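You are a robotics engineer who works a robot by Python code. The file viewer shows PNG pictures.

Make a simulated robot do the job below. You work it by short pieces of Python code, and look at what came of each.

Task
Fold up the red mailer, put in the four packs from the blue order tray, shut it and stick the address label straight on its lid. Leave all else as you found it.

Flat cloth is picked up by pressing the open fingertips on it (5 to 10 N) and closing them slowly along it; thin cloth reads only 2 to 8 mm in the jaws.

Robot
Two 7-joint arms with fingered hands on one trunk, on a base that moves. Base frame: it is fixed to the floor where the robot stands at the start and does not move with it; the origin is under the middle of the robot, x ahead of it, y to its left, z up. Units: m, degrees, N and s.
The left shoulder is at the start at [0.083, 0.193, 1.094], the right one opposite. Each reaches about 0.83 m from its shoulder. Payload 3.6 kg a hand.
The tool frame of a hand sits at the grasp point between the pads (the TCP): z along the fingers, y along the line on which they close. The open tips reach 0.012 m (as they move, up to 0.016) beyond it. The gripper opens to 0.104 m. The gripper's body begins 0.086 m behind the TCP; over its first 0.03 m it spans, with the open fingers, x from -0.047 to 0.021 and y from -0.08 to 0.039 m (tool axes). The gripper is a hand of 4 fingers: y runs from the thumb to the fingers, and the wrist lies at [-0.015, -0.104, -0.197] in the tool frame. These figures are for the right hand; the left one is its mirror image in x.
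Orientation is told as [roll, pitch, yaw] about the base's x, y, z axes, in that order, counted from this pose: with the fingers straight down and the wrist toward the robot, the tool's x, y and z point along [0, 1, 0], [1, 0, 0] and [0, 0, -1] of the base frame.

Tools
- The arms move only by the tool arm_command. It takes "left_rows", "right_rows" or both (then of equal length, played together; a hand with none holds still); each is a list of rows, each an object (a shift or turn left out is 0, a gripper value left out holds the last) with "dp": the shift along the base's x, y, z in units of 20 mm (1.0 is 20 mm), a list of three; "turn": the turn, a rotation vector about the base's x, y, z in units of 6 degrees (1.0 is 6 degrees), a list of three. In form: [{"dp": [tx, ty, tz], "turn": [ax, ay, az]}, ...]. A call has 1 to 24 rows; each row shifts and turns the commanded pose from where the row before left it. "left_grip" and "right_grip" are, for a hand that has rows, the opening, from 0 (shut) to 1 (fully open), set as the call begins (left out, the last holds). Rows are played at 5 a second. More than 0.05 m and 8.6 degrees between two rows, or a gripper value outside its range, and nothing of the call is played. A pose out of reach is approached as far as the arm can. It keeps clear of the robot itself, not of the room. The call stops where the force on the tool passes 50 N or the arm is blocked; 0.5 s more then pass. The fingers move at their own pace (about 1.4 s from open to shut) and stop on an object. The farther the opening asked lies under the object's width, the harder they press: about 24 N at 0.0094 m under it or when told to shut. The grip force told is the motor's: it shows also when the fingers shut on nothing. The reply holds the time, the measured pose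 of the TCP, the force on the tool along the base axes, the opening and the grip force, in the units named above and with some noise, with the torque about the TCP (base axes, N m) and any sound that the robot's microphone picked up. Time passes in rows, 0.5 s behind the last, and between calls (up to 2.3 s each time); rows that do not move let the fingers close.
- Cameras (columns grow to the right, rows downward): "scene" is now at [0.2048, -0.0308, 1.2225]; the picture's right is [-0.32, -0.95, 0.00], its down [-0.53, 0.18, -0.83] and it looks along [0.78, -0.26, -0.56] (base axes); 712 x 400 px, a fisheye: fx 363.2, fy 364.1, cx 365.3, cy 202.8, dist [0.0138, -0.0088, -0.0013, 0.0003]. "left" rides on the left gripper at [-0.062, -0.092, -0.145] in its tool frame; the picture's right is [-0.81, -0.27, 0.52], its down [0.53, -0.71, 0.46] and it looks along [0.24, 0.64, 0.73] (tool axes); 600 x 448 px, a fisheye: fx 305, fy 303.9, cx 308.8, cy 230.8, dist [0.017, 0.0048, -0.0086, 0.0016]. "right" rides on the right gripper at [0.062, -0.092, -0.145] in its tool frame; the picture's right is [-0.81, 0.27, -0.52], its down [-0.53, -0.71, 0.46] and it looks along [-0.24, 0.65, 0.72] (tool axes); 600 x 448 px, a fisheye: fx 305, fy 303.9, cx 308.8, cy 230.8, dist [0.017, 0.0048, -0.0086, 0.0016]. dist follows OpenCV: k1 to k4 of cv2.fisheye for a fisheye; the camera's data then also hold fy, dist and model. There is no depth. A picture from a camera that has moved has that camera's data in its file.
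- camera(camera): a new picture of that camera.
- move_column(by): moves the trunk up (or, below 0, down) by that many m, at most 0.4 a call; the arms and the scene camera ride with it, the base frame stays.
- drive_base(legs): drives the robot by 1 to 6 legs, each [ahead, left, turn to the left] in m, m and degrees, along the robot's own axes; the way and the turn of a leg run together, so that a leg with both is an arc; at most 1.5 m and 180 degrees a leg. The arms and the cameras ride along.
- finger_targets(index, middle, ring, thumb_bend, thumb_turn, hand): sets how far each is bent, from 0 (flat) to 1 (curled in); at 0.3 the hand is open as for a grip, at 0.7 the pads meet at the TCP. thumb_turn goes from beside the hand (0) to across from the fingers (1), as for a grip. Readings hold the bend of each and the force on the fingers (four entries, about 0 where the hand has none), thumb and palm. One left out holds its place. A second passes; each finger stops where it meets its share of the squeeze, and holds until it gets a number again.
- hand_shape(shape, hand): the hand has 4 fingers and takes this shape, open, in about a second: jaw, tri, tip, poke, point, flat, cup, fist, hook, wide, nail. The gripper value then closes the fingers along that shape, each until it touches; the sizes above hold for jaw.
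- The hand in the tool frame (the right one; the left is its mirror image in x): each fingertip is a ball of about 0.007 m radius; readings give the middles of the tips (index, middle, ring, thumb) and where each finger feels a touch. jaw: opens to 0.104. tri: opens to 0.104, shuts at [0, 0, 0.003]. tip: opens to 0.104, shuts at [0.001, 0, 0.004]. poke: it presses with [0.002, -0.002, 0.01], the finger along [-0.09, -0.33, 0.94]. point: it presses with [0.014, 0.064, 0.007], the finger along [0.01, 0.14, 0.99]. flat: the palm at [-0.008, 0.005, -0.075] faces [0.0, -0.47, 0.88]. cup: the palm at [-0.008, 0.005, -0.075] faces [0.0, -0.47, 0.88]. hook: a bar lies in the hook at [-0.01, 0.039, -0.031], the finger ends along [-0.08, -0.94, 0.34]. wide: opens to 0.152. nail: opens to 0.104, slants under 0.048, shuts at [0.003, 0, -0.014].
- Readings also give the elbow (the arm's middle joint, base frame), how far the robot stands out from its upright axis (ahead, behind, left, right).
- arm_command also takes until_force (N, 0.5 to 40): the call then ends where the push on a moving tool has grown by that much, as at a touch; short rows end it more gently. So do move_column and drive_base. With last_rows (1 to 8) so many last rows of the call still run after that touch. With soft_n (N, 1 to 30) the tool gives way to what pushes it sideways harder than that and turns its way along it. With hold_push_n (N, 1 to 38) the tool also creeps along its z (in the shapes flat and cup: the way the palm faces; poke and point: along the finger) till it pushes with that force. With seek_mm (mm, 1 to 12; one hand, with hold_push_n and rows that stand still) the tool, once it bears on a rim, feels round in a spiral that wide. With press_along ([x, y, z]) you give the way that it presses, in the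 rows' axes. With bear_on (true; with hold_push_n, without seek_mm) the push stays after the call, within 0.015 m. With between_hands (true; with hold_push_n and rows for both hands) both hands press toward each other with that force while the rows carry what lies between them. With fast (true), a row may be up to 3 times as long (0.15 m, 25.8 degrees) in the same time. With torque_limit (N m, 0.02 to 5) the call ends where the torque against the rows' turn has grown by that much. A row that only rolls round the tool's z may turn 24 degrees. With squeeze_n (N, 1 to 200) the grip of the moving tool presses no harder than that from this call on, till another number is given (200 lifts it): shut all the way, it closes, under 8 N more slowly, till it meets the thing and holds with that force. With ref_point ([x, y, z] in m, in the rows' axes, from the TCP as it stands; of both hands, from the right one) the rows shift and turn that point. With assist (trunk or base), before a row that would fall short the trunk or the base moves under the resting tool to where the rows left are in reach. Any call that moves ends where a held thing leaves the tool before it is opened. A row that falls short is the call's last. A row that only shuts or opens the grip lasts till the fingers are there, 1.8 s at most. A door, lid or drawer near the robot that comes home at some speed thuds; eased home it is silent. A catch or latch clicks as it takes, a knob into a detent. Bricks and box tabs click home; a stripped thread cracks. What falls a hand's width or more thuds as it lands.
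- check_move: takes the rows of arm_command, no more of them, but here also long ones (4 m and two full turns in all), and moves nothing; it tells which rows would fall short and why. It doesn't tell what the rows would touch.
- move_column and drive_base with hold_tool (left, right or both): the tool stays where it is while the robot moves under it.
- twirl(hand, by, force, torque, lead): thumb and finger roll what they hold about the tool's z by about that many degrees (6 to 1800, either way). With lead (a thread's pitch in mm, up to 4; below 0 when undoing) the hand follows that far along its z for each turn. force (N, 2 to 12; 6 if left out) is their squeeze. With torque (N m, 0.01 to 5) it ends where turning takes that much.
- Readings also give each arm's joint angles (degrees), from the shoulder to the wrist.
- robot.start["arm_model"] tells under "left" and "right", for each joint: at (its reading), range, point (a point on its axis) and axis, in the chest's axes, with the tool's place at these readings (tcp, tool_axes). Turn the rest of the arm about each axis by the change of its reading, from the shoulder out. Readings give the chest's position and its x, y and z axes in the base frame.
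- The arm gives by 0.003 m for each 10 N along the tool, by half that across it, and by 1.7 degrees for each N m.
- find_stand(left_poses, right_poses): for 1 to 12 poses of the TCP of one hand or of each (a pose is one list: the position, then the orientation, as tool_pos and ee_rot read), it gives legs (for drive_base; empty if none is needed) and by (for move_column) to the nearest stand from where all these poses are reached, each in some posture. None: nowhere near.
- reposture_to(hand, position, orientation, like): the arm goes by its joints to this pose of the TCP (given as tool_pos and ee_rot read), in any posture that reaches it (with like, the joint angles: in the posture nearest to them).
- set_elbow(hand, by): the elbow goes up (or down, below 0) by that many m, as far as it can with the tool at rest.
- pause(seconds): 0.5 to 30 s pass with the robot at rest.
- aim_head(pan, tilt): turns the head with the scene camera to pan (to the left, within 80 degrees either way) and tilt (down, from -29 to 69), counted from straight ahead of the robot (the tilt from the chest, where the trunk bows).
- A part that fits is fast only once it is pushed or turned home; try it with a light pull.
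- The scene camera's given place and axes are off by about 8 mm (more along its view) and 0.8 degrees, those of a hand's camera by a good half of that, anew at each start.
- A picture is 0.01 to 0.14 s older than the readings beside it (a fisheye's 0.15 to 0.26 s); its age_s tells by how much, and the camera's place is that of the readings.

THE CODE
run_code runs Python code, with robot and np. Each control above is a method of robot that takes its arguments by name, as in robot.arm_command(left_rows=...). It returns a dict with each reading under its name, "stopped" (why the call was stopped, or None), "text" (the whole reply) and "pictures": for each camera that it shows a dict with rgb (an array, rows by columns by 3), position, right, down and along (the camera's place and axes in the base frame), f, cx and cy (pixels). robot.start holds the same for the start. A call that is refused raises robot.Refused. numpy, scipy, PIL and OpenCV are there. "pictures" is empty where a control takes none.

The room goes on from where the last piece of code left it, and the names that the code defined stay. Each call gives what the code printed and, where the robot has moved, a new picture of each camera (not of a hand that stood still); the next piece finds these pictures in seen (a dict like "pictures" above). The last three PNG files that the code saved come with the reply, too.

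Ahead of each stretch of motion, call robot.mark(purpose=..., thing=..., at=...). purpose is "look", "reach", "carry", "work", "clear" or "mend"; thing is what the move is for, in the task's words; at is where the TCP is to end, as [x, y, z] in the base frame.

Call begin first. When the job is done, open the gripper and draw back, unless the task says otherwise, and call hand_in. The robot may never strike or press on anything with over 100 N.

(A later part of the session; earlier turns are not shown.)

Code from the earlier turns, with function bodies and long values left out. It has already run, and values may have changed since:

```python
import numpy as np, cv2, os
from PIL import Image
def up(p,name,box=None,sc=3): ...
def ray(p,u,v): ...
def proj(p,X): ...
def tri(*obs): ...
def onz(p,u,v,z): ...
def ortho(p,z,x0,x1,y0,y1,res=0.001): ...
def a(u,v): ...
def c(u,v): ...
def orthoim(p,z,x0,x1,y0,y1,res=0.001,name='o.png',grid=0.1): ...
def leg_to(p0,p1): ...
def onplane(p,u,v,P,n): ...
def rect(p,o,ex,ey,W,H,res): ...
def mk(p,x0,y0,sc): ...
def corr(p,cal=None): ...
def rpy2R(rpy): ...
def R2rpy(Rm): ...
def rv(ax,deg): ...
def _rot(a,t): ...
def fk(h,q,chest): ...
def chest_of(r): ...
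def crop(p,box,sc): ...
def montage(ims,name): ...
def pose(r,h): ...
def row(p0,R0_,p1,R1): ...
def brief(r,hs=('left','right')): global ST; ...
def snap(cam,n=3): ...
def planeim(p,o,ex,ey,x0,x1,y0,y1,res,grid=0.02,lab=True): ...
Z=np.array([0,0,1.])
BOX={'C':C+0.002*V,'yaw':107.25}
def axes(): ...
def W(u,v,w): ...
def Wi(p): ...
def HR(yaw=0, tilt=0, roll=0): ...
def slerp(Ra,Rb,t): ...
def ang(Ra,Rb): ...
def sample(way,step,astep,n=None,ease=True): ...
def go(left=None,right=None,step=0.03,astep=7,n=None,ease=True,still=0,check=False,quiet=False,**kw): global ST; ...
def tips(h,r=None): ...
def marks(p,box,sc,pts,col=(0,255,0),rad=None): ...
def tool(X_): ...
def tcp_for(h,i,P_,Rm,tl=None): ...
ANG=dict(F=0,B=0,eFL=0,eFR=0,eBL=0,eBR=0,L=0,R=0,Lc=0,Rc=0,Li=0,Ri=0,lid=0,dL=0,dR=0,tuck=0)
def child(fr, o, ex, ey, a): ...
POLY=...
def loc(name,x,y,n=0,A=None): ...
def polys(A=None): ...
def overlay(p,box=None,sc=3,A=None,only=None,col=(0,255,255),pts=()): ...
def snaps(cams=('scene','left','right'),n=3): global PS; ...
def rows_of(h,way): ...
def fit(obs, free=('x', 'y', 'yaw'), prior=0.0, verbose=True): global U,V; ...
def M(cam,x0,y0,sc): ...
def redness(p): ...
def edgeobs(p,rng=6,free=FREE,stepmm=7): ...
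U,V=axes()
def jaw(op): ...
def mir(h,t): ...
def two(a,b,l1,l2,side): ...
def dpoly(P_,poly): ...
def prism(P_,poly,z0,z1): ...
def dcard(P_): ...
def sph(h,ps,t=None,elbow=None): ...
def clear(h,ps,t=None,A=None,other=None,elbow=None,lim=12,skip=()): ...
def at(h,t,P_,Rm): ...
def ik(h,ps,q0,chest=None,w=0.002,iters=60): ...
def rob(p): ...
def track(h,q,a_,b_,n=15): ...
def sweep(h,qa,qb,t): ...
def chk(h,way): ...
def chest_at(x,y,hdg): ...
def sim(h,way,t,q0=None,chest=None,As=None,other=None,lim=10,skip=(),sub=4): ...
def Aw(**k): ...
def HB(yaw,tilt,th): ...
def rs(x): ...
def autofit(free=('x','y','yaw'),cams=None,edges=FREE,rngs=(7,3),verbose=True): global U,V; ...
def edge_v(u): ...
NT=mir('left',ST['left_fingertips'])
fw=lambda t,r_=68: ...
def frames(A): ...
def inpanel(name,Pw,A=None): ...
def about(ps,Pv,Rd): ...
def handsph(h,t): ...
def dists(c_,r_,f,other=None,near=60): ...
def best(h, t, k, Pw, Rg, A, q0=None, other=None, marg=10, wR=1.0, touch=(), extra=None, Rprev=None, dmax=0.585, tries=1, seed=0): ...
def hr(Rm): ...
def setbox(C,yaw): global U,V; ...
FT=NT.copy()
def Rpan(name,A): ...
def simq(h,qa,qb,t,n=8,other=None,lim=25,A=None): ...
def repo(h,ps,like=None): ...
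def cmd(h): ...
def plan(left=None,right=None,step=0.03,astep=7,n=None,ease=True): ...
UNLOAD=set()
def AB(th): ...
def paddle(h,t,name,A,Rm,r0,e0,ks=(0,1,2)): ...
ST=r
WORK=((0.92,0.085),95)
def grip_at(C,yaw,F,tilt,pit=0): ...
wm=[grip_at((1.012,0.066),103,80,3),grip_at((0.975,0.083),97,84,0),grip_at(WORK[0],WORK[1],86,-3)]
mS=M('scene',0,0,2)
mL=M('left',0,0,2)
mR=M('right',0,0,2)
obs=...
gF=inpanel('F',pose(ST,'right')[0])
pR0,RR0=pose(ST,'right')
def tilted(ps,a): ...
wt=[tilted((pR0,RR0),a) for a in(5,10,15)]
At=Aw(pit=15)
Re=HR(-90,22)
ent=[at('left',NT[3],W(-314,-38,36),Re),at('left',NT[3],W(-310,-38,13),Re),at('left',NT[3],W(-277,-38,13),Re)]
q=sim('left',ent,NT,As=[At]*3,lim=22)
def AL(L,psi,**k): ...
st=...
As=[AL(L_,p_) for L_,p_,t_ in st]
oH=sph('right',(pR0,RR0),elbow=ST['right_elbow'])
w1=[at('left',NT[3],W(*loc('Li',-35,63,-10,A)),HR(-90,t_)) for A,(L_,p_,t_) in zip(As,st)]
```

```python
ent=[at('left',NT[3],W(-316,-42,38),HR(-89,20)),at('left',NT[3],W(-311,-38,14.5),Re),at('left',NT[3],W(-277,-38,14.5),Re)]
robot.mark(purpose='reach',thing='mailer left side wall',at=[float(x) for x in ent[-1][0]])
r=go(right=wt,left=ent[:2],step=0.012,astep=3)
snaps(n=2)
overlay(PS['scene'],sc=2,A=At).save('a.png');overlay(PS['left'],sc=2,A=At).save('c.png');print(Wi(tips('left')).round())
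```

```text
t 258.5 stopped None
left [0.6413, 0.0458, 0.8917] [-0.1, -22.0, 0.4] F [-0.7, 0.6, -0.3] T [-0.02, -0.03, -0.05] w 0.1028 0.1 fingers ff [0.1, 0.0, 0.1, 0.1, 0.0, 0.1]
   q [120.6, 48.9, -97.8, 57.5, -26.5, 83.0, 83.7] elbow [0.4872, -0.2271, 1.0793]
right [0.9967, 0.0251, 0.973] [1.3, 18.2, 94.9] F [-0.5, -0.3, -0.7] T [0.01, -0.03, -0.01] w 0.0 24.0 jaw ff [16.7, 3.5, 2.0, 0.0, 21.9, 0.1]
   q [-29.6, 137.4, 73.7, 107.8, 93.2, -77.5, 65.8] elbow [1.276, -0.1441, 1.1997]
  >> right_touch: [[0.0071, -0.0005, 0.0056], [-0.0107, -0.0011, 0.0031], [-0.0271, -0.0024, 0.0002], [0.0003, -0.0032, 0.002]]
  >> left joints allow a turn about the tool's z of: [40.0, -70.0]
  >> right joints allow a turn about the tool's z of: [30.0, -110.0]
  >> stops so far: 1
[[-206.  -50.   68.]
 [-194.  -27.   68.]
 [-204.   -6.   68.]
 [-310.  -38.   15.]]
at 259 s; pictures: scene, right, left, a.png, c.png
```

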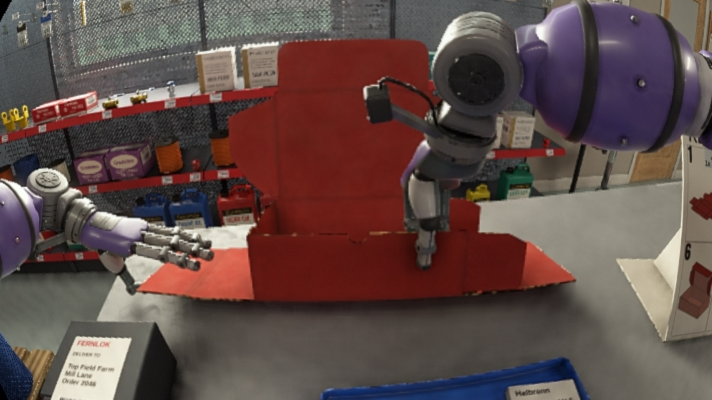

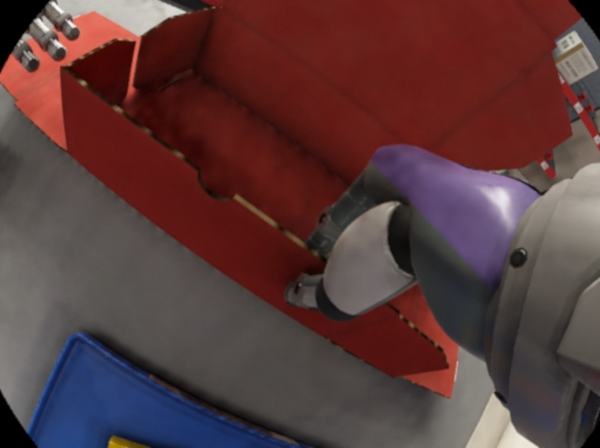

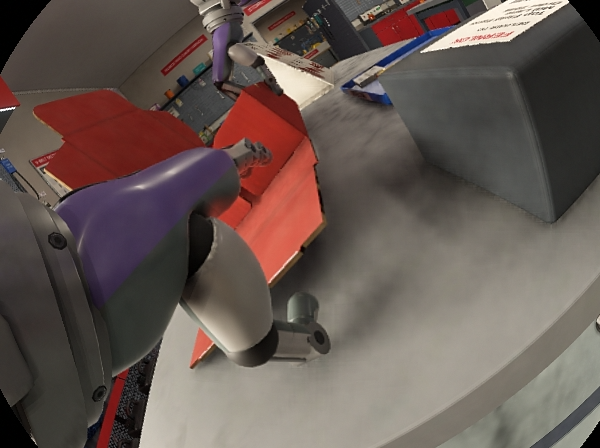

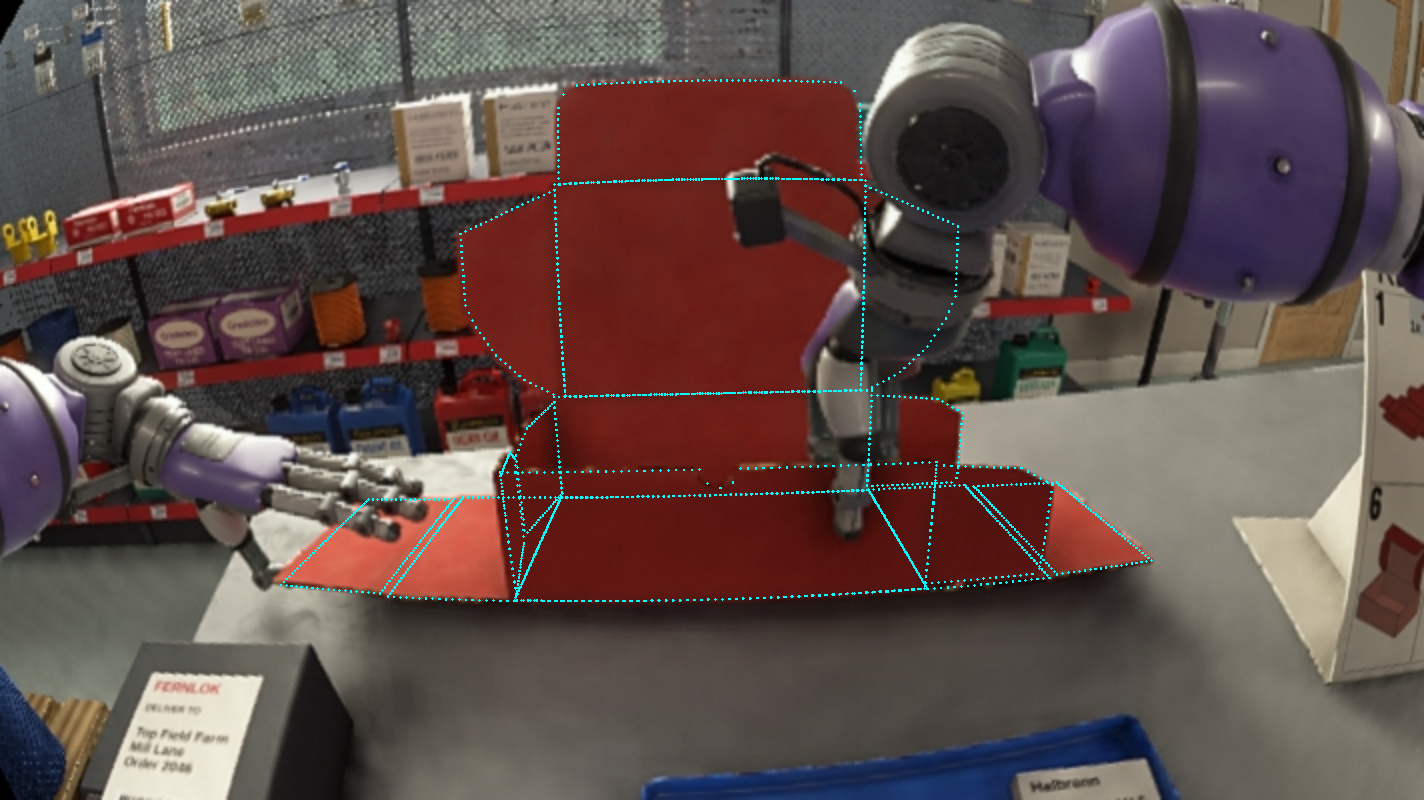

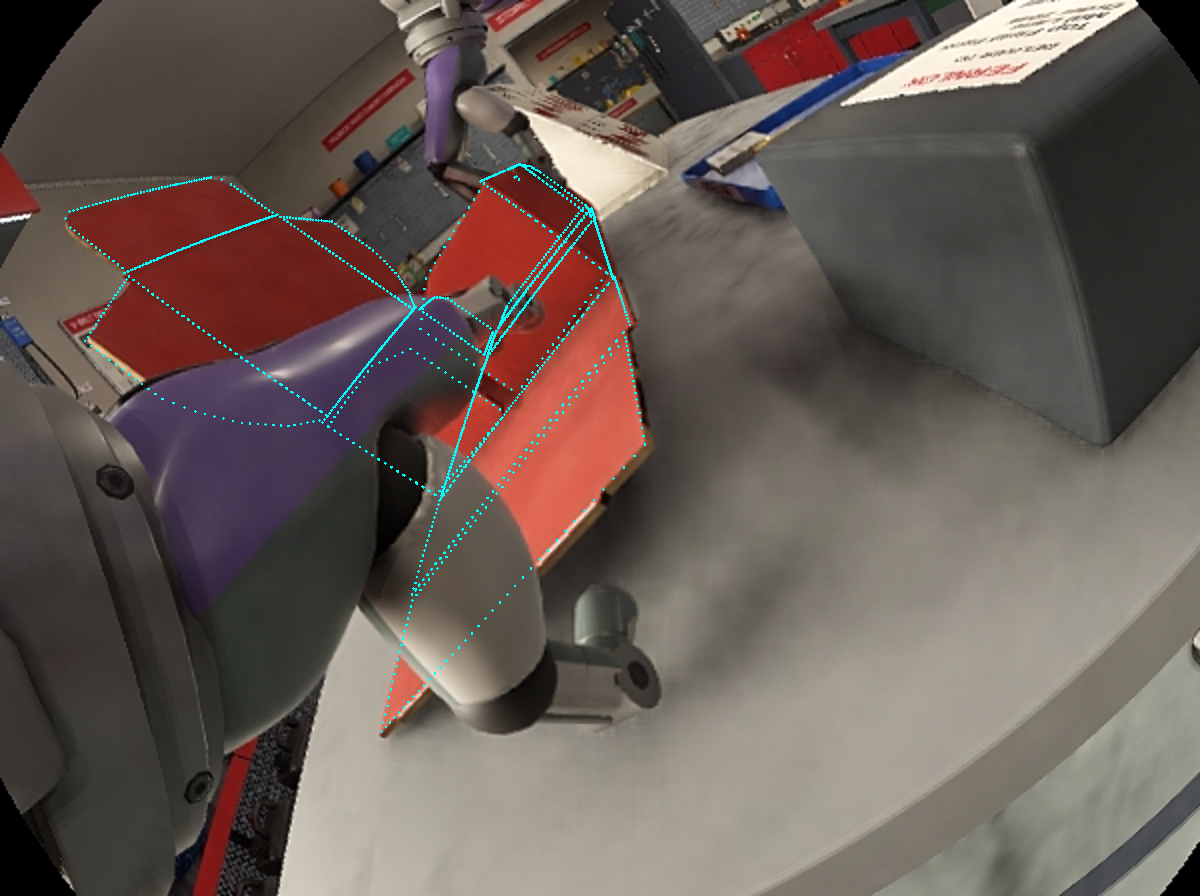

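```python
r=go(left=ent[2:],step=0.014,quiet=True)
robot.mark(purpose='work',thing='mailer (hold down)',at=[float(x) for x in pR0])
r=go(right=wt[1::-1]+[(pR0-Z*.001,RR0)],step=0.014,astep=4)
r=robot.arm_command(right_rows=[{'dp':[0,0,-0.06]}]*2,hold_push_n=10,press_along=[0,0,-1],bear_on=True);brief(r)
st=[(20,14,24,-36),(35,20,26,-30),(50,20,26,-24),(65,20,24,-17),(80,20,22,-10),(90,26,18,-4)]
As=[AL(L_,p_) for L_,p_,t_,v_ in st]
w1=[at('left',NT[3],W(*loc('Li',v_,62,-10,A)),HR(-90,t_)) for A,(L_,p_,t_,v_) in zip(As,st)]
robot.mark(purpose='work',thing='mailer left side wall',at=[float(x) for x in w1[-1][0]])
r=go(left=w1,step=0.02);brief(r,['right'])
snaps(n=2);ANG.update(As[-1])
overlay(PS['scene'],sc=2).save('a.png');overlay(PS['right'],sc=2).save('b.png');overlay(PS['left'],sc=2).save('c.png');print(Wi(tips('left')).round())
```

```text
t 261.2 stopped None
right [0.9965, 0.0048, 0.9331] [0.1, 3.0, 95.0] F [0.3, -0.6, 0.3] T [0.03, 0.0, -0.02] w 0.0 24.1 jaw ff [17.7, 2.6, 2.0, 0.0, 22.4, 0.1]
   q [-32.1, 132.7, 69.6, 127.6, 67.9, -73.5, 85.7] elbow [1.2959, -0.1542, 1.1838]
  >> left_touch: [-, -, -, [0.0026, -0.0338, -0.0337]]
  >> right_touch: [[0.0075, -0.0003, 0.0043], [-0.0099, -0.0005, 0.003], [-0.0268, -0.0022, 0.0013], [-0.0004, -0.0033, 0.0022]]
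  >> right joints allow a turn about the tool's z of: [40.0, -140.0]
  >> stops so far: 1
t 261.8 stopped None
left [0.6747, 0.0457, 0.8889] [0.0, -22.0, 1.0] F [0.0, -0.7, -0.2] T [-0.02, -0.04, 0.02] w 0.1031 0.2 fingers ff [0.1, 0.0, 0.1, 0.0, 0.5, 0.1]
   q [119.9, 48.8, -97.7, 63.8, -27.1, 76.6, 86.6] elbow [0.4884, -0.2261, 1.0794]
right [0.9964, 0.0061, 0.9301] [0.1, 2.8, 94.8] F [1.8, -1.6, 12.9] T [-0.02, -0.02, 0.0] w 0.0 24.0 jaw ff [19.1, 2.9, 2.2, 0.0, 25.4, 0.0]
   q [-32.3, 132.8, 69.3, 127.5, 67.4, -73.3, 86.0] elbow [1.2977, -0.1528, 1.1855]
  >> left_touch: [-, -, -, [0.0017, -0.0341, -0.0333]]
  >> right_touch: [[0.0055, 0.0001, 0.004], [-0.0092, -0.0013, 0.0024], [-0.0277, -0.0026, 0.0002], [0.0006, -0.0035, 0.0031]]
  >> right joints allow a turn about the tool's z of: [40.0, -140.0]
  >> stops so far: 1
t 265.0 stopped None
left [0.8471, 0.0832, 1.0255] [0.1, -18.1, 0.8] F [-1.1, 0.3, 0.1] T [0.0, 0.01, 0.03] w 0.1036 0.6 fingers ff [0.0, 0.0, 0.0, 0.1, 1.7, 0.1]
   q [135.7, 30.1, -97.2, 66.7, -30.0, 67.2, 112.3] elbow [0.5652, -0.168, 1.157]
  >> left_touch: [-, -, -, [0.001, -0.0163, -0.0072]]
  >> right_touch: [[0.0063, -0.0001, 0.0042], [-0.0098, -0.0009, 0.003], [-0.0269, -0.003, -0.0005], [-0.0001, -0.0024, 0.0029]]
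  >> left joints allow a turn about the tool's z of: [40.0, -50.0]
  >> stops so far: 1
t 265.0 stopped None
right [0.9964, 0.0061, 0.9307] [0.2, 2.9, 94.8] F [1.1, 0.3, 10.8] T [0.01, 0.05, -0.07] w 0.0 24.7 jaw ff [19.6, 2.4, 2.1, 0.1, 24.4, 0.0]
   q [-32.4, 133.0, 69.1, 127.4, 67.3, -73.2, 86.2] elbow [1.2976, -0.1517, 1.1873]
  >> left_touch: [-, -, -, [0.001, -0.0163, -0.0072]]
  >> right_touch: [[0.0063, -0.0001, 0.0042], [-0.0098, -0.0009, 0.003], [-0.0269, -0.003, -0.0005], [-0.0001, -0.0024, 0.0029]]
  >> left joints allow a turn about the tool's z of: [40.0, -50.0]
  >> stops so far: 1
[[   4.  -15.  197.]
 [  16.    7.  195.]
 [   6.   29.  196.]
 [-104.   -5.  151.]]
at 265 s; pictures: scene, right, left, a.png, b.png, c.png
```

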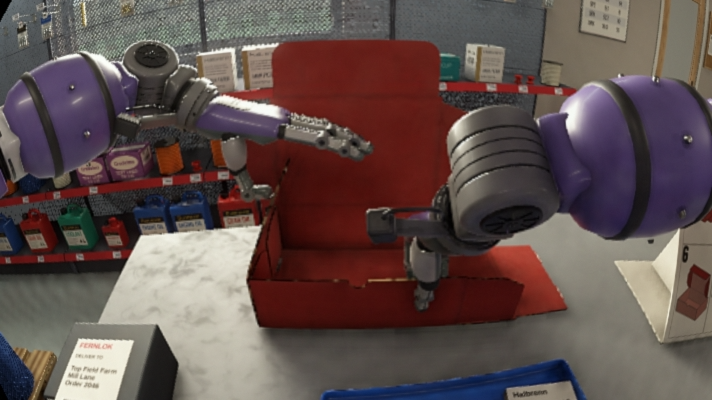

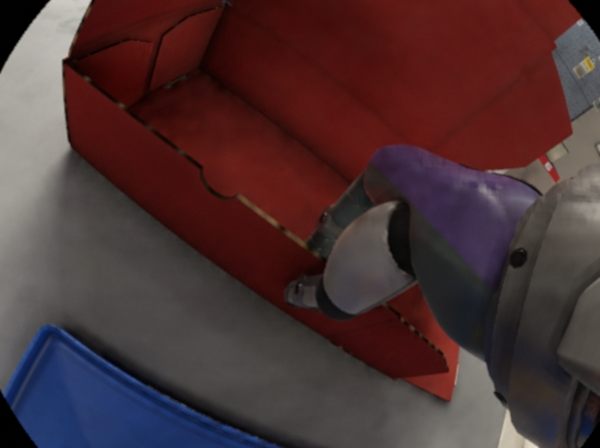

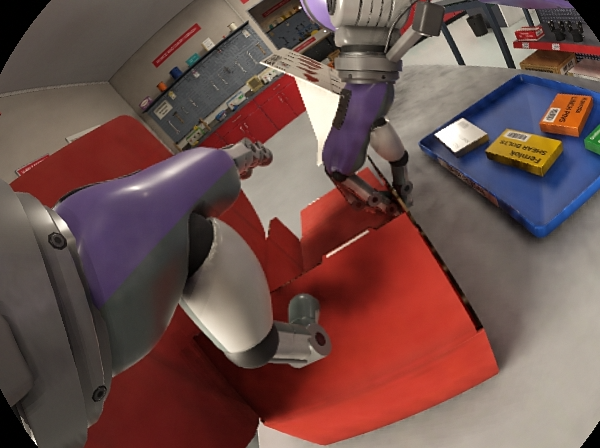

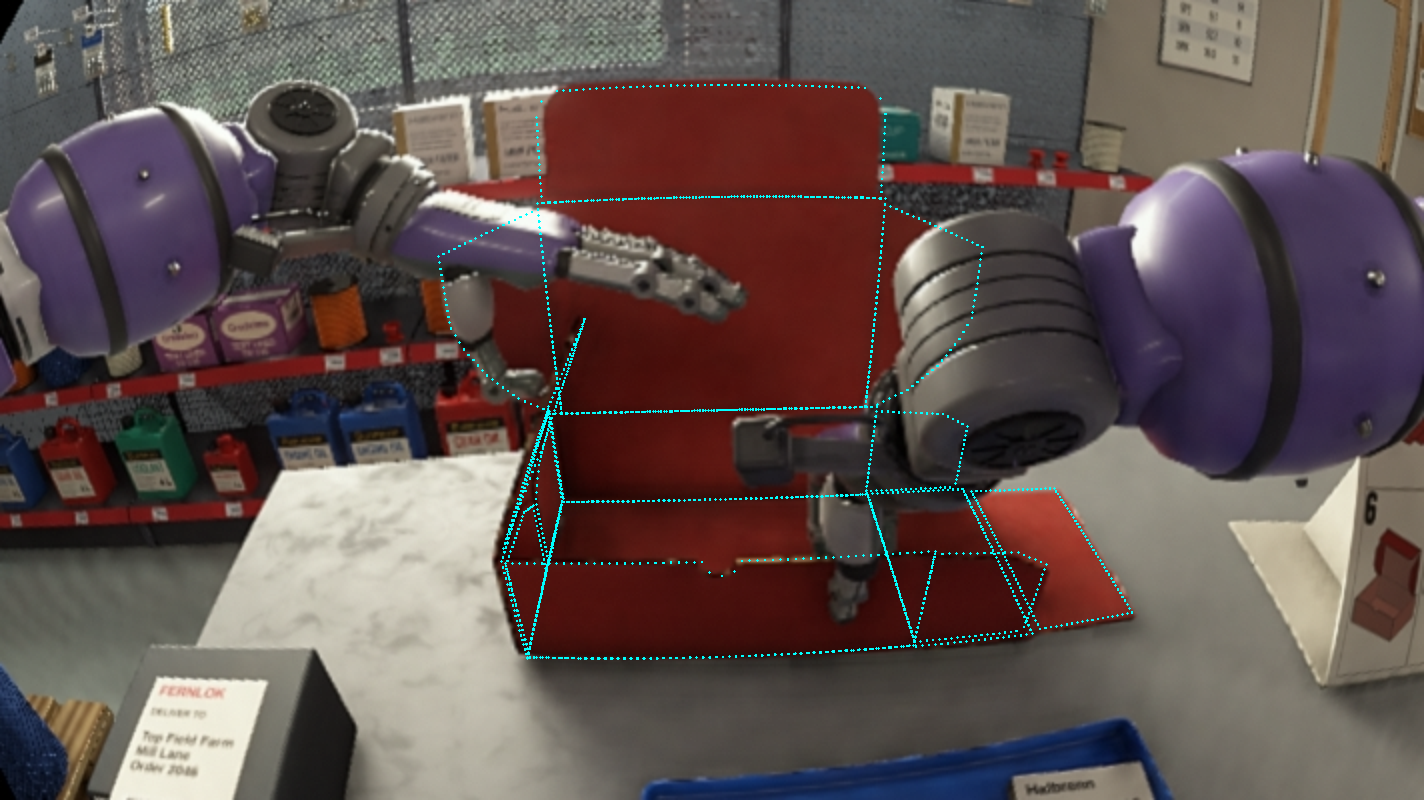

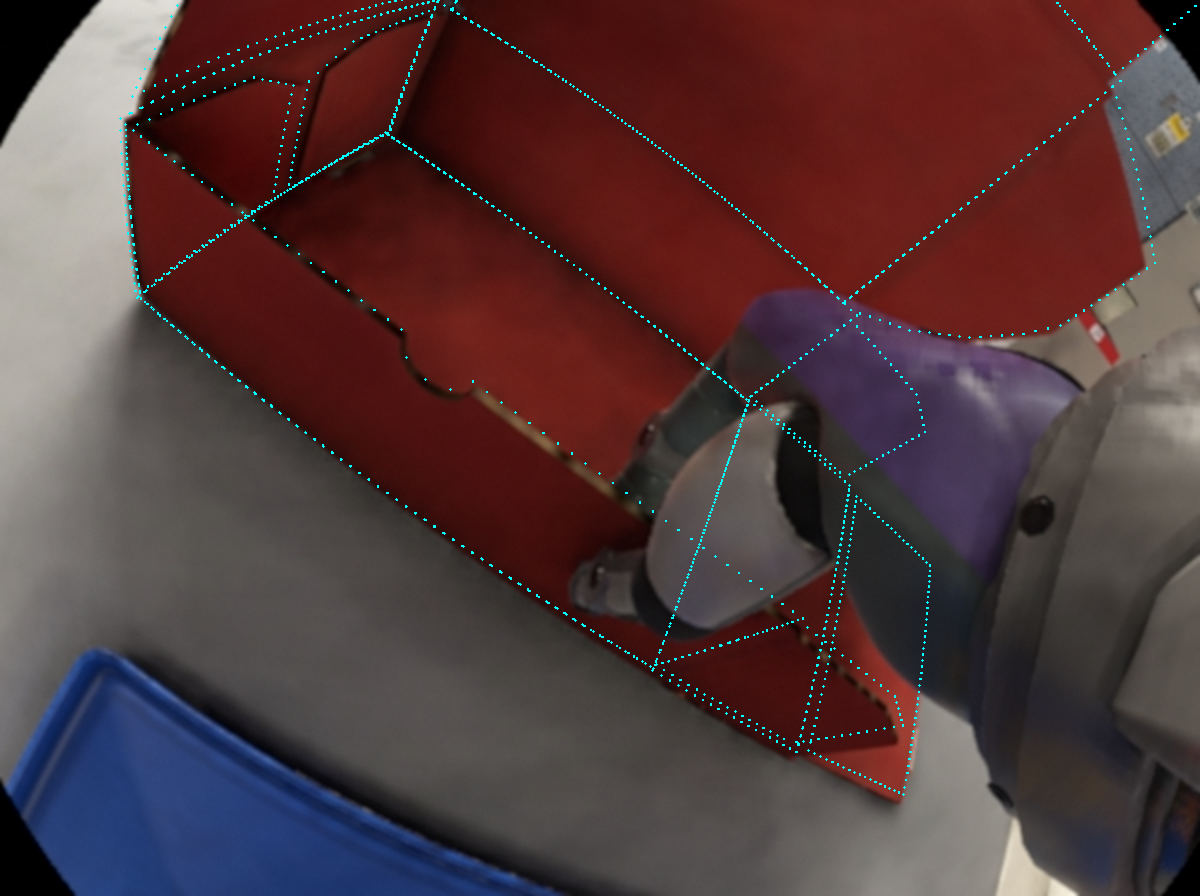

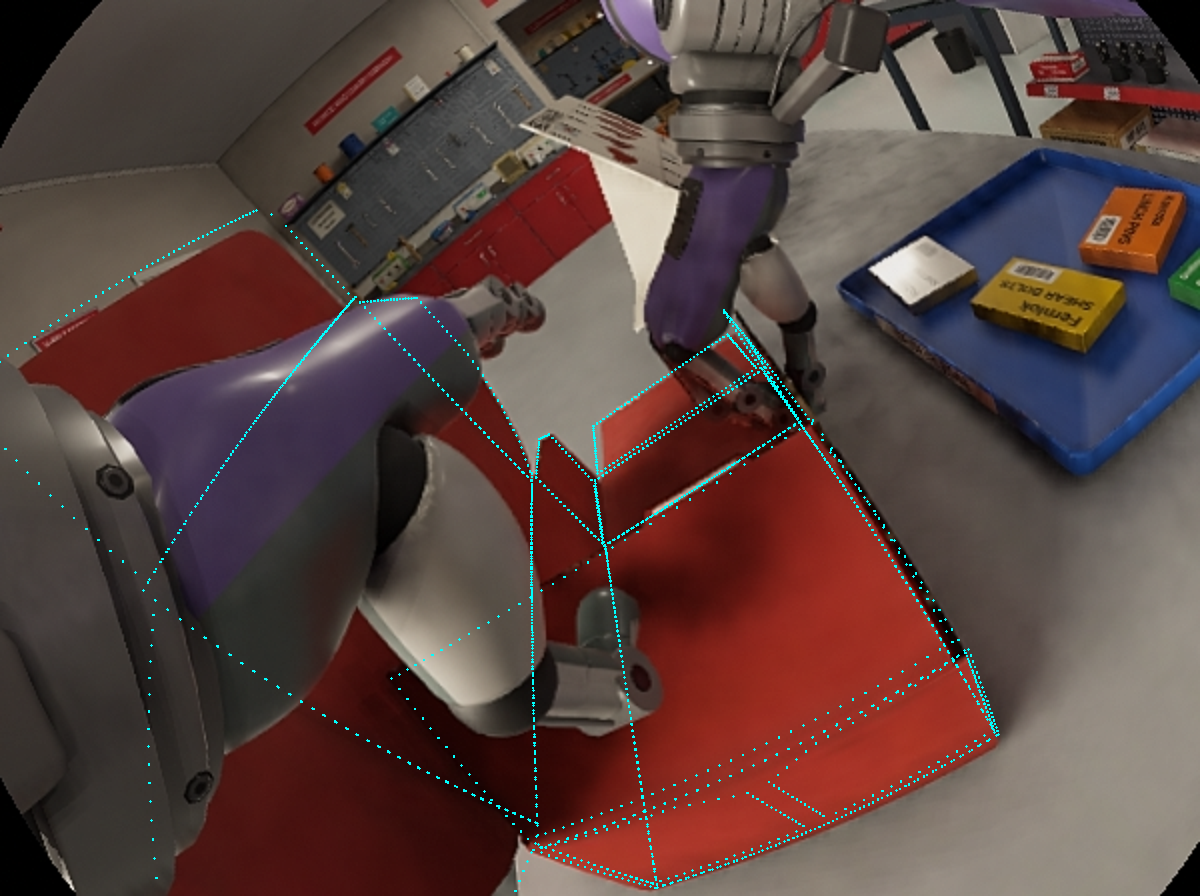

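```python
import inspect
print(ANG); print(BOX); print(NT); print(FT); print(UNLOAD)
print(POLY.keys())
brief(ST,['left','right']) if False else None
print({k:(v if not isinstance(v,(dict,list)) or len(str(v))<300 else '...') for k,v in ST.items() if k not in('pictures','text')})
```

```text
{'F': 90, 'B': 91, 'eFL': 90, 'eFR': 0, 'eBL': 90, 'eBR': 0, 'L': 90, 'R': 0, 'Lc': 13.0, 'Rc': 0, 'Li': 13.0, 'Ri': 0, 'lid': np.float64(0.23087185043589864), 'dL': 1, 'dR': 0, 'tuck': 0, 'pit': 0, 'rol': 0}
{'C': array([0.9264, 0.0868, 0.8822]), 'yaw': np.float64(90.87740150692211)}
[[ 0.0115  0.0954 -0.0239]
 [-0.0112  0.1061 -0.0191]
 [-0.0329  0.0969 -0.0238]
 [ 0.0015 -0.0212 -0.0152]]
[[ 0.006   0.059   0.003 ]
 [-0.011   0.059   0.004 ]
 [-0.028   0.06    0.    ]
 [ 0.0015 -0.0212 -0.0152]]
set()
dict_keys(['base', 'F', 'B', 'lid', 'tuck', 'dL', 'dR', 'L', 'Lc', 'Li', 'eFL', 'eBL', 'R', 'Rc', 'Ri', 'eFR', 'eBR'])
{'stopped': None, 'time_s': 265.0, 'left_tool_pos': [0.8471, 0.0832, 1.0255], 'left_ee_rot': [0.1, -18.1, 0.8], 'left_force': [-1.1, 0.3, 0.1], 'left_torque': [0.0, 0.01, 0.03], 'left_gripper_width': 0.1036, 'left_grasp_force': 0.6, 'left_shape': 'fingers', 'left_bend': [0.0, 0.0, 0.0, 0.5, 1.0], 'left_finger forces': [0.0, 0.0, 0.0, 0.1, 1.7, 0.1], 'left_fingertips': [[-0.0124, 0.0961, -0.0246], [0.01, 0.1065, -0.0199], [0.0317, 0.0977, -0.0237], [-0.0023, -0.0215, -0.0147]], 'left_touch': [None, None, None, [0.001, -0.0163, -0.0072]], 'left_joint angles': [135.7, 30.1, -97.2, 66.7, -30.0, 67.2, 112.3], 'left_elbow': [0.5652, -0.168, 1.157], 'right_tool_pos': [0.9964, 0.0061, 0.9307], 'right_ee_rot': [0.2, 2.9, 94.8], 'right_force': [1.1, 0.3, 10.8], 'right_still pressing with': 10, 'right_torque': [0.01, 0.05, -0.07], 'right_gripper_width': 0.0, 'right_grasp_force':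 24.7, 'right_shape': 'jaw', 'right_bend': [0.7, 0.71, 0.71, 0.7, 1.0], 'right_finger forces': [19.6, 2.4, 2.1, 0.1, 24.4, 0.0], 'right_fingertips': [[0.0051, 0.0038, 0.0041], [-0.0094, 0.0037, 0.0027], [-0.0271, 0.0017, 0.0006], [0.0002, -0.008, 0.0028]], 'right_touch': [[0.0063, -0.0001, 0.0042], [-0.0098, -0.0009, 0.003], [-0.0269, -0.003, -0.0005], [-0.0001, -0.0024, 0.0029]], 'right_joint angles': [-32.4, 133.0, 69.1, 127.4, 67.3, -73.2, 86.2], 'right_elbow': [1.2976, -0.1517, 1.1873], "left joints allow a turn about the tool's z of": [40.0, -50.0], 'trunk travel left (down, up)': [-0.325, 0.211], 'robot x, y, heading': [0.9265, -0.4891, 95.6], 'stands out': [0.658, 0.279, 0.393, 0.473], 'chest position': [0.9189, -0.4266, 1.108], 'chest axes': [[-0.0884, 0.8363, -0.5411], [-0.9945, -0.1051, 0.0], [-0.0569, 0.5381, 0.841]], 'head pan, tilt': [-8.0, 29.9], 'stops so far': 1}
at 265 s; pictures: none, as the robot has not moved
```

```python
snaps()
overlay(PS['scene'],(120,60,600,400),2).save('a.png')
montage([overlay(PS['left'],None,1),overlay(PS['right'],None,1)],'b.png')
```

```text
at 265 s; pictures: a.png, b.png
```

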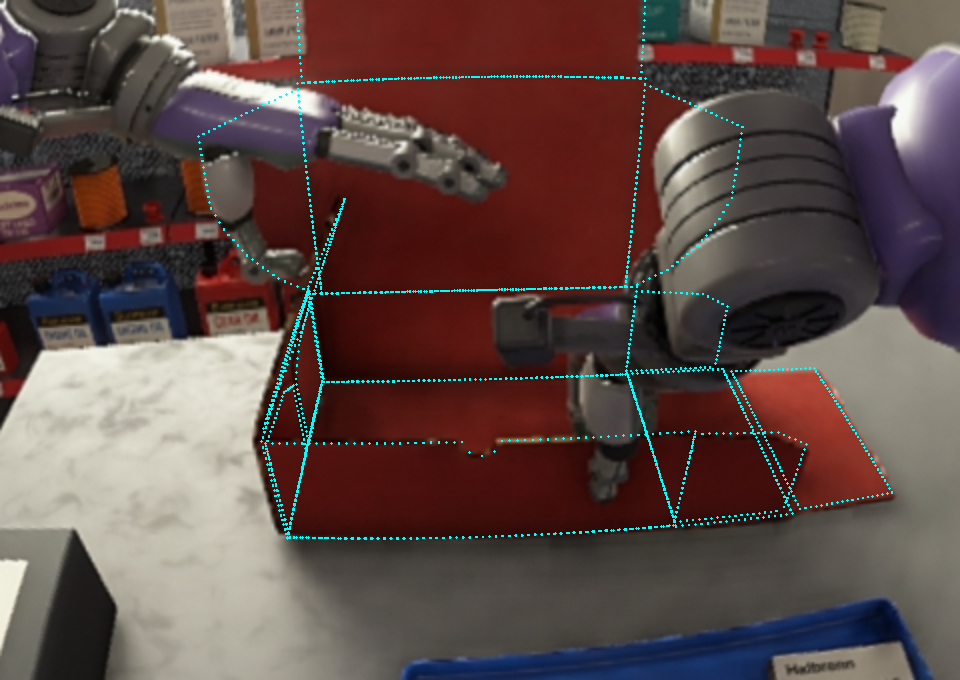

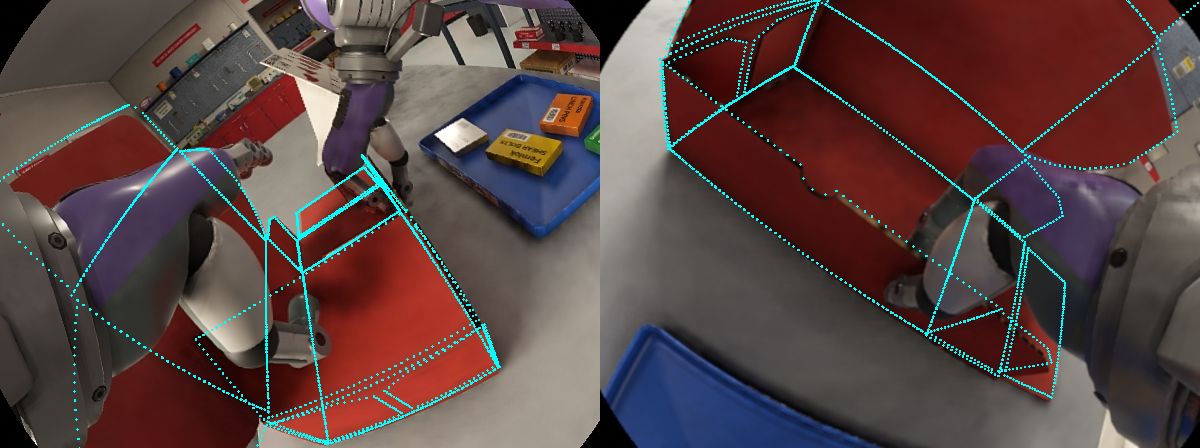

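```python
oth=sph('right',pose(ST,'right'),elbow=ST['right_elbow'])
sts=[(90,40),(90,55),(90,75),(88,90),(86,105),(82,122)]
tl=[15,12,7,3,0,-4]
As=[AL(*s) for s in sts]
way=[at('left',NT[3],W(*loc('Li',3,62,-10,A)),HR(-90,t)) for A,t in zip(As,tl)]
for A in As: print(loc('Li',3,62,-10,A).round(), loc('Li',3,77.5,0,A).round())
sim('left',way,NT,As=As,other=oth,lim=14)
print(chk('left',way))
print(Wi(tips('left')).round())
```

```text
[-89.   3. 144.] [-71.   3. 149.]
[-75.   3. 133.] [-57.   3. 134.]
[-62.   3. 114.] [-44.   3. 109.]
[-60.   3. 100.] [-44.   3.  91.]
[-61.   3.  85.] [-48.   3.  73.]
[-69.   3.  70.] [-59.   3.  55.]
0 [136  26 -99  64 -32  67 113] err 0 d 0.540 [ 0.58 -0.16  1.16] {'th-Li': 8, 't3-Li': 0}
1 [ 137   24 -100   64  -33   66  115] err 0 d 0.539 [ 0.6  -0.15  1.16] {'th-Li': 7, 't3-Li': 0}
2 [ 137   20 -103   64  -36   64  117] err 0 d 0.539 [ 0.61 -0.15  1.17] {'th-Li': 4, 't3-Li': 0}
3 [ 138   19 -106   64  -38   64  119] err 0 d 0.540 [ 0.62 -0.14  1.17] {'th-Li': 2, 't3-Li': 0}
4 [ 137   17 -107   64  -40   64  120] err 0 d 0.540 [ 0.63 -0.14  1.17] {'th-Li': 0, 't3-Li': 0}
5 [ 138   17 -110   64  -42   64  120] err 0 d 0.540 [ 0.63 -0.14  1.17] {'th-Li': -4, 't3-Li': 0}
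every row is in reach
[[   4.  -15.  197.]
 [  16.    7.  195.]
 [   6.   29.  196.]
 [-104.   -5.  151.]]
at 265 s; pictures: scene
```

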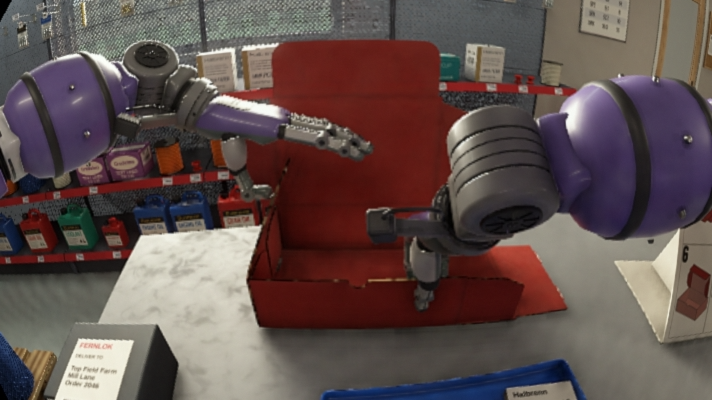

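```python
sts=[(90,40),(90,55),(90,75),(89,90),(87,105)]
tl=[14,10,4,-1,-6]
As=[AL(*s) for s in sts]
way=[at('left',NT[3],W(*loc('Li',3,62,-10,A)),HR(-90,t)) for A,t in zip(As,tl)]
robot.mark(purpose='work',thing='red mailer, left inner wall',at=[float(x) for x in way[-1][0]])
r=go(left=way,step=0.012,astep=4,until_force=12)
print(Wi(tips('left')).round(), ST['right_force'],ST['right_torque'])
ANG.update(As[-1])
snaps()
overlay(PS['scene'],(180,100,480,360),3,only=['L','Lc','Li','F','eFL','eBL']).save('a.png')
montage([overlay(PS['left'],None,1,only=['L','Lc','Li','F','eFL','eBL']),overlay(PS['right'],(0,0,300,224),2,only=['L','Lc','Li','F','eFL','eBL'])],'b.png')
```

```text
t 269.1 stopped None
left [0.8877, 0.0903, 0.9489] [0.5, 6.1, 1.1] F [1.1, -0.1, 1.5] T [0.01, 0.05, -0.02] w 0.1021 0.2 fingers ff [0.0, 0.1, 0.0, 0.0, 1.5, 0.1]
   q [142.3, 14.1, -112.7, 63.7, -39.5, 64.3, 121.8] elbow [0.6454, -0.1389, 1.1786]
  >> left_touch: [-, -, -, [0.0018, -0.0201, -0.0081]]
  >> right_touch: [[0.007, 0.0003, 0.0053], [-0.0104, -0.0013, 0.0028], [-0.0274, -0.0031, -0.0007], [0.0003, -0.0028, 0.0033]]
  >> left joints allow a turn about the tool's z of: [30.0, -40.0]
  >> stops so far: 1
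[[ 60.  -8.  81.]
 [ 69.  14.  75.]
 [ 61.  36.  80.]
 [-56.   2.  84.]] [0.6, -0.1, 9.7] [0.04, 0.03, -0.08]
at 269 s; pictures: scene, left, a.png, b.png
```

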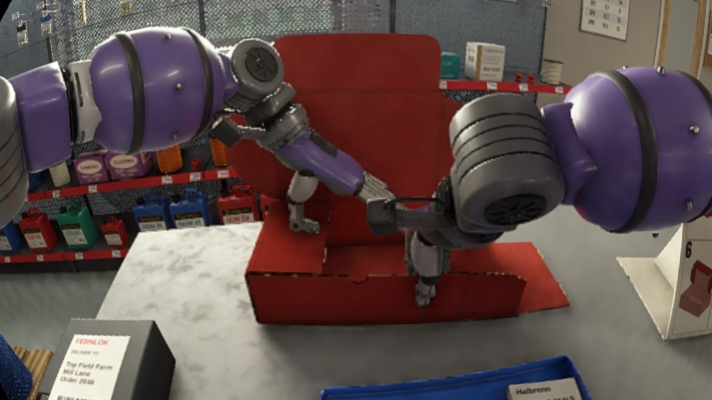

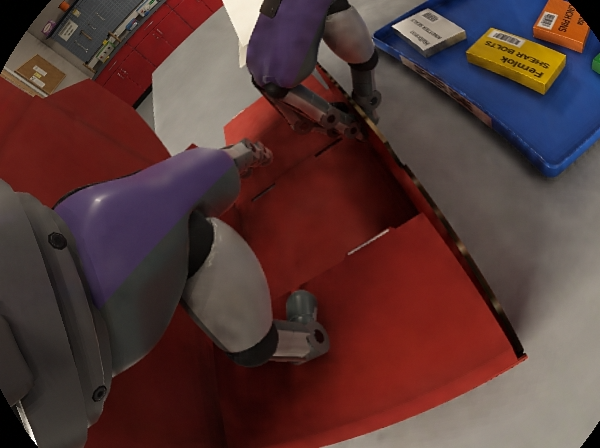

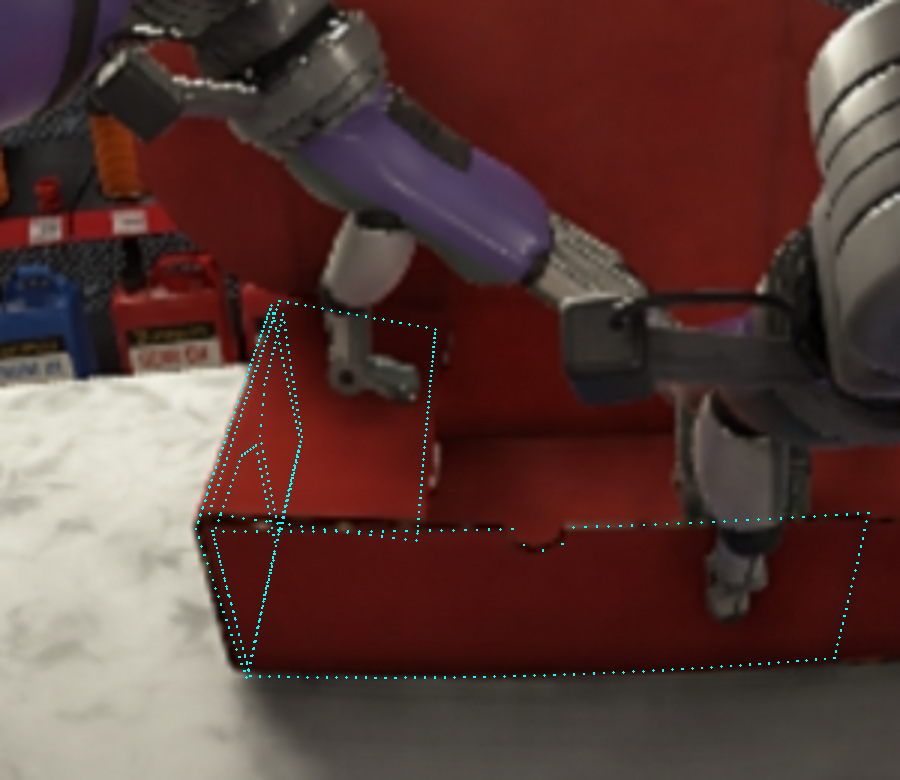

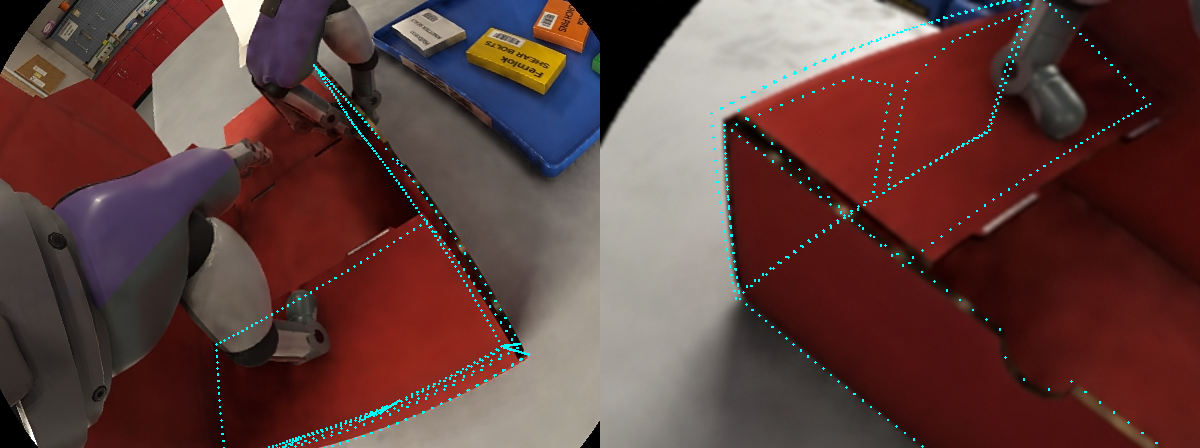

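```python
def gam(p,box,sc,g=0.6):
    im=crop(p,box,sc);a=np.array(im)/255.;return Image.fromarray((a**g*255).astype(np.uint8))
gam(PS['scene'],(230,170,370,330),6).save('a.png')
gam(PS['right'],(40,0,320,200),4).save('b.png')
gam(PS['left'],(300,180,560,448),4).save('c.png')
```

```text
at 269 s; pictures: a.png, b.png, c.png
```

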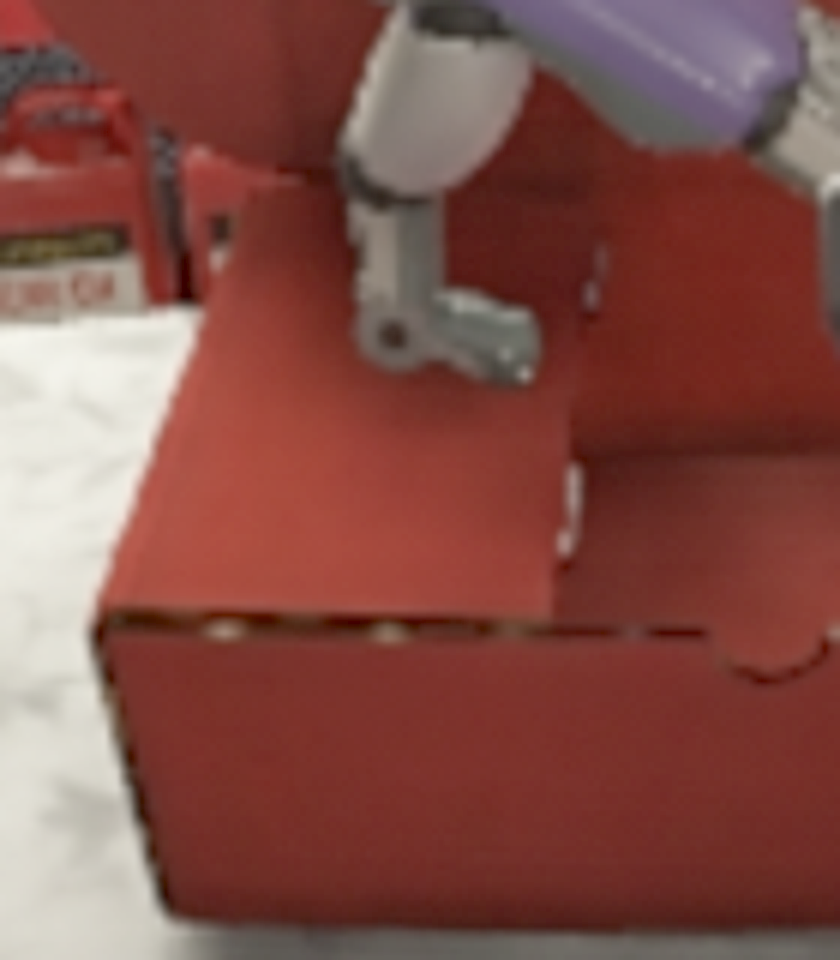

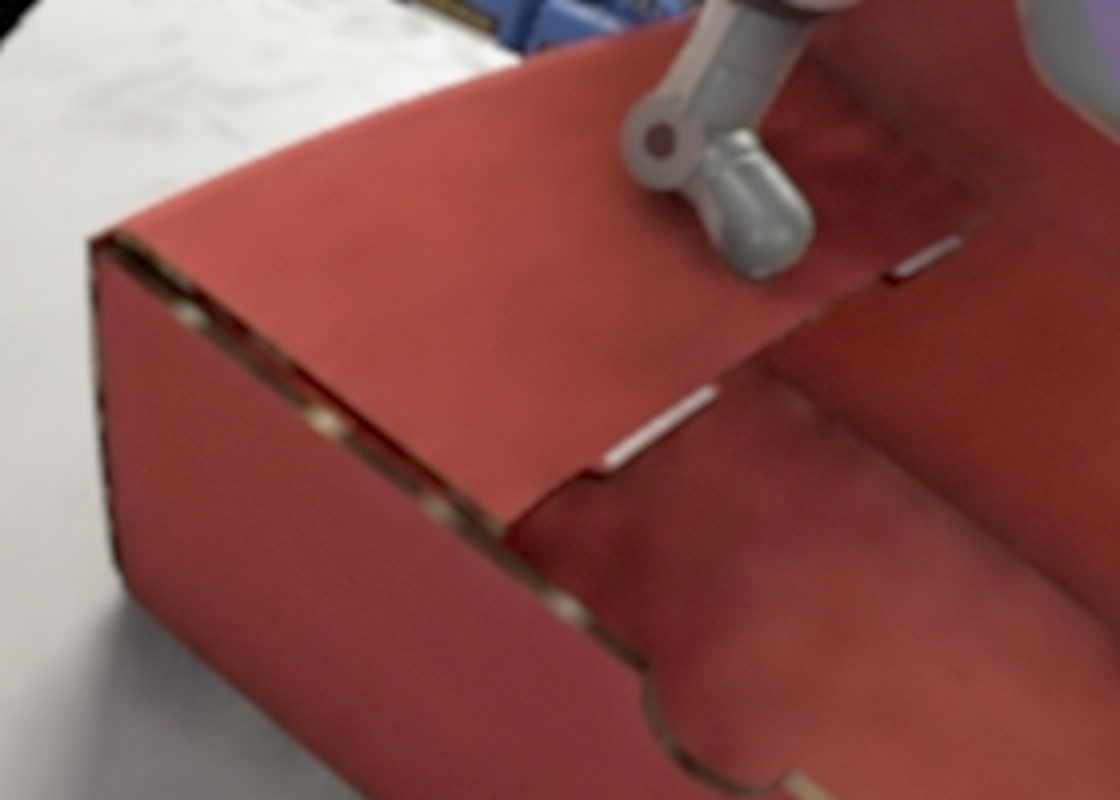

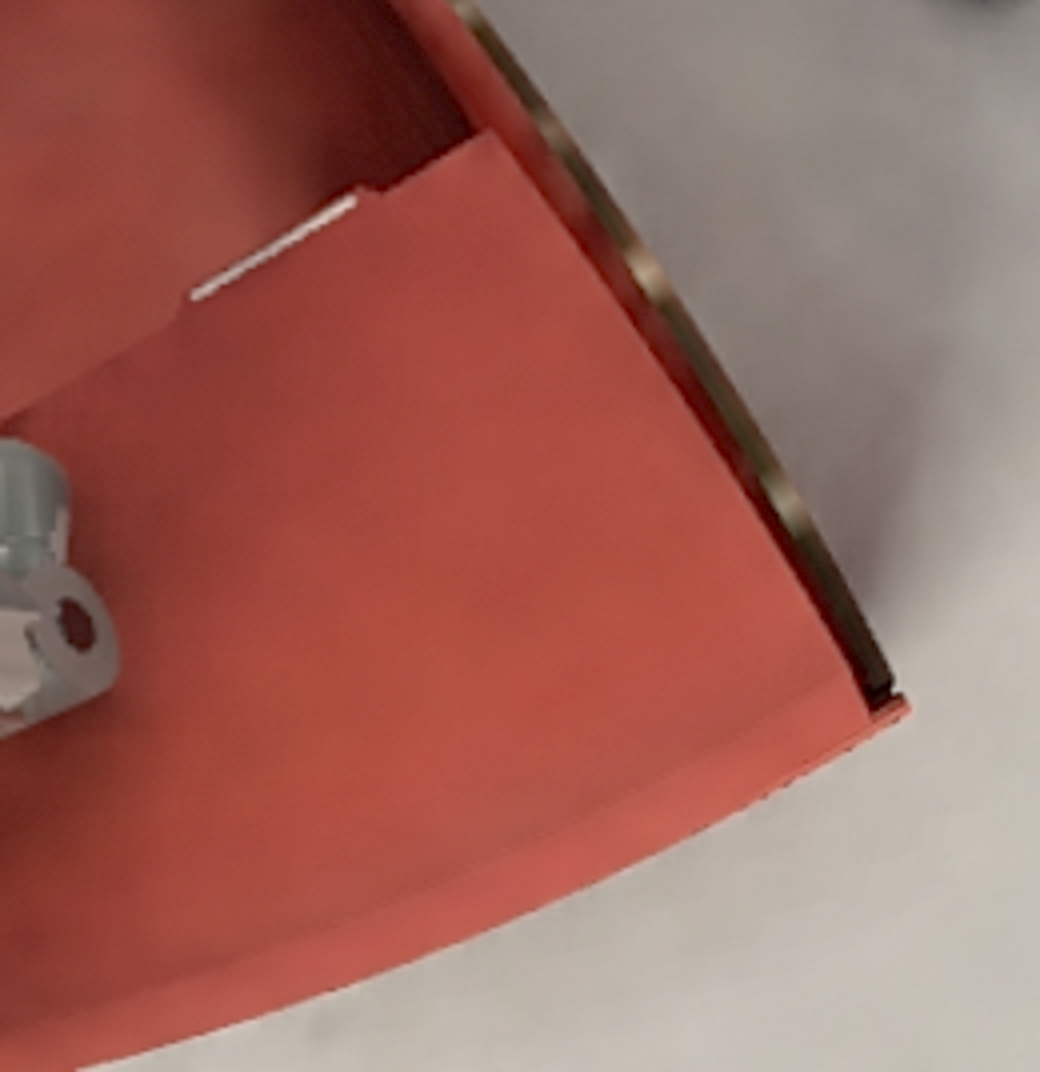

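```python
mr=M('right',40,0,4);ml=M('left',300,180,4)
for nm,a,b in [('Ltop',mr(90,241),ml(908,703)),('crease2',mr(118,231),ml(848,668)),('free corner',mr(505,527),ml(487,130)),('tab1',mr(603,468),ml(356,197)),('tab2',mr(715,390),ml(192,298))]:
    t=tri(a,b);print(nm,t if not isinstance(t,tuple) else (Wi(t[0]).round(1),t[1:]), Wi(t).round(1) if not isinstance(t,tuple) else '')
print(loc('L',-82.5,83).round(1),loc('Li',-79,0).round(1),loc('Li',-76,77.5).round(1))
```

```text
Ltop (array([-127. ,  -80.4,   79.7]), ([0.0021, 0.0021],)) 
crease2 (array([-120.9,  -77.4,   82.7]), ([0.0006, 0.0006],)) 
free corner (array([-40.9, -74.4,  74.7]), ([0.0023, 0.0023],)) 
tab1 (array([-38.7, -55.3,  74.6]), ([0.0022, 0.0022],)) 
tab2 (array([-38.1, -29.2,  75.3]), ([0.003, 0.003],)) 
[-127.8  -82.5   82.9] [-122.5  -79.    87.4] [-46.7 -76.   71.3]
at 269 s; pictures: none, as the robot has not moved
```

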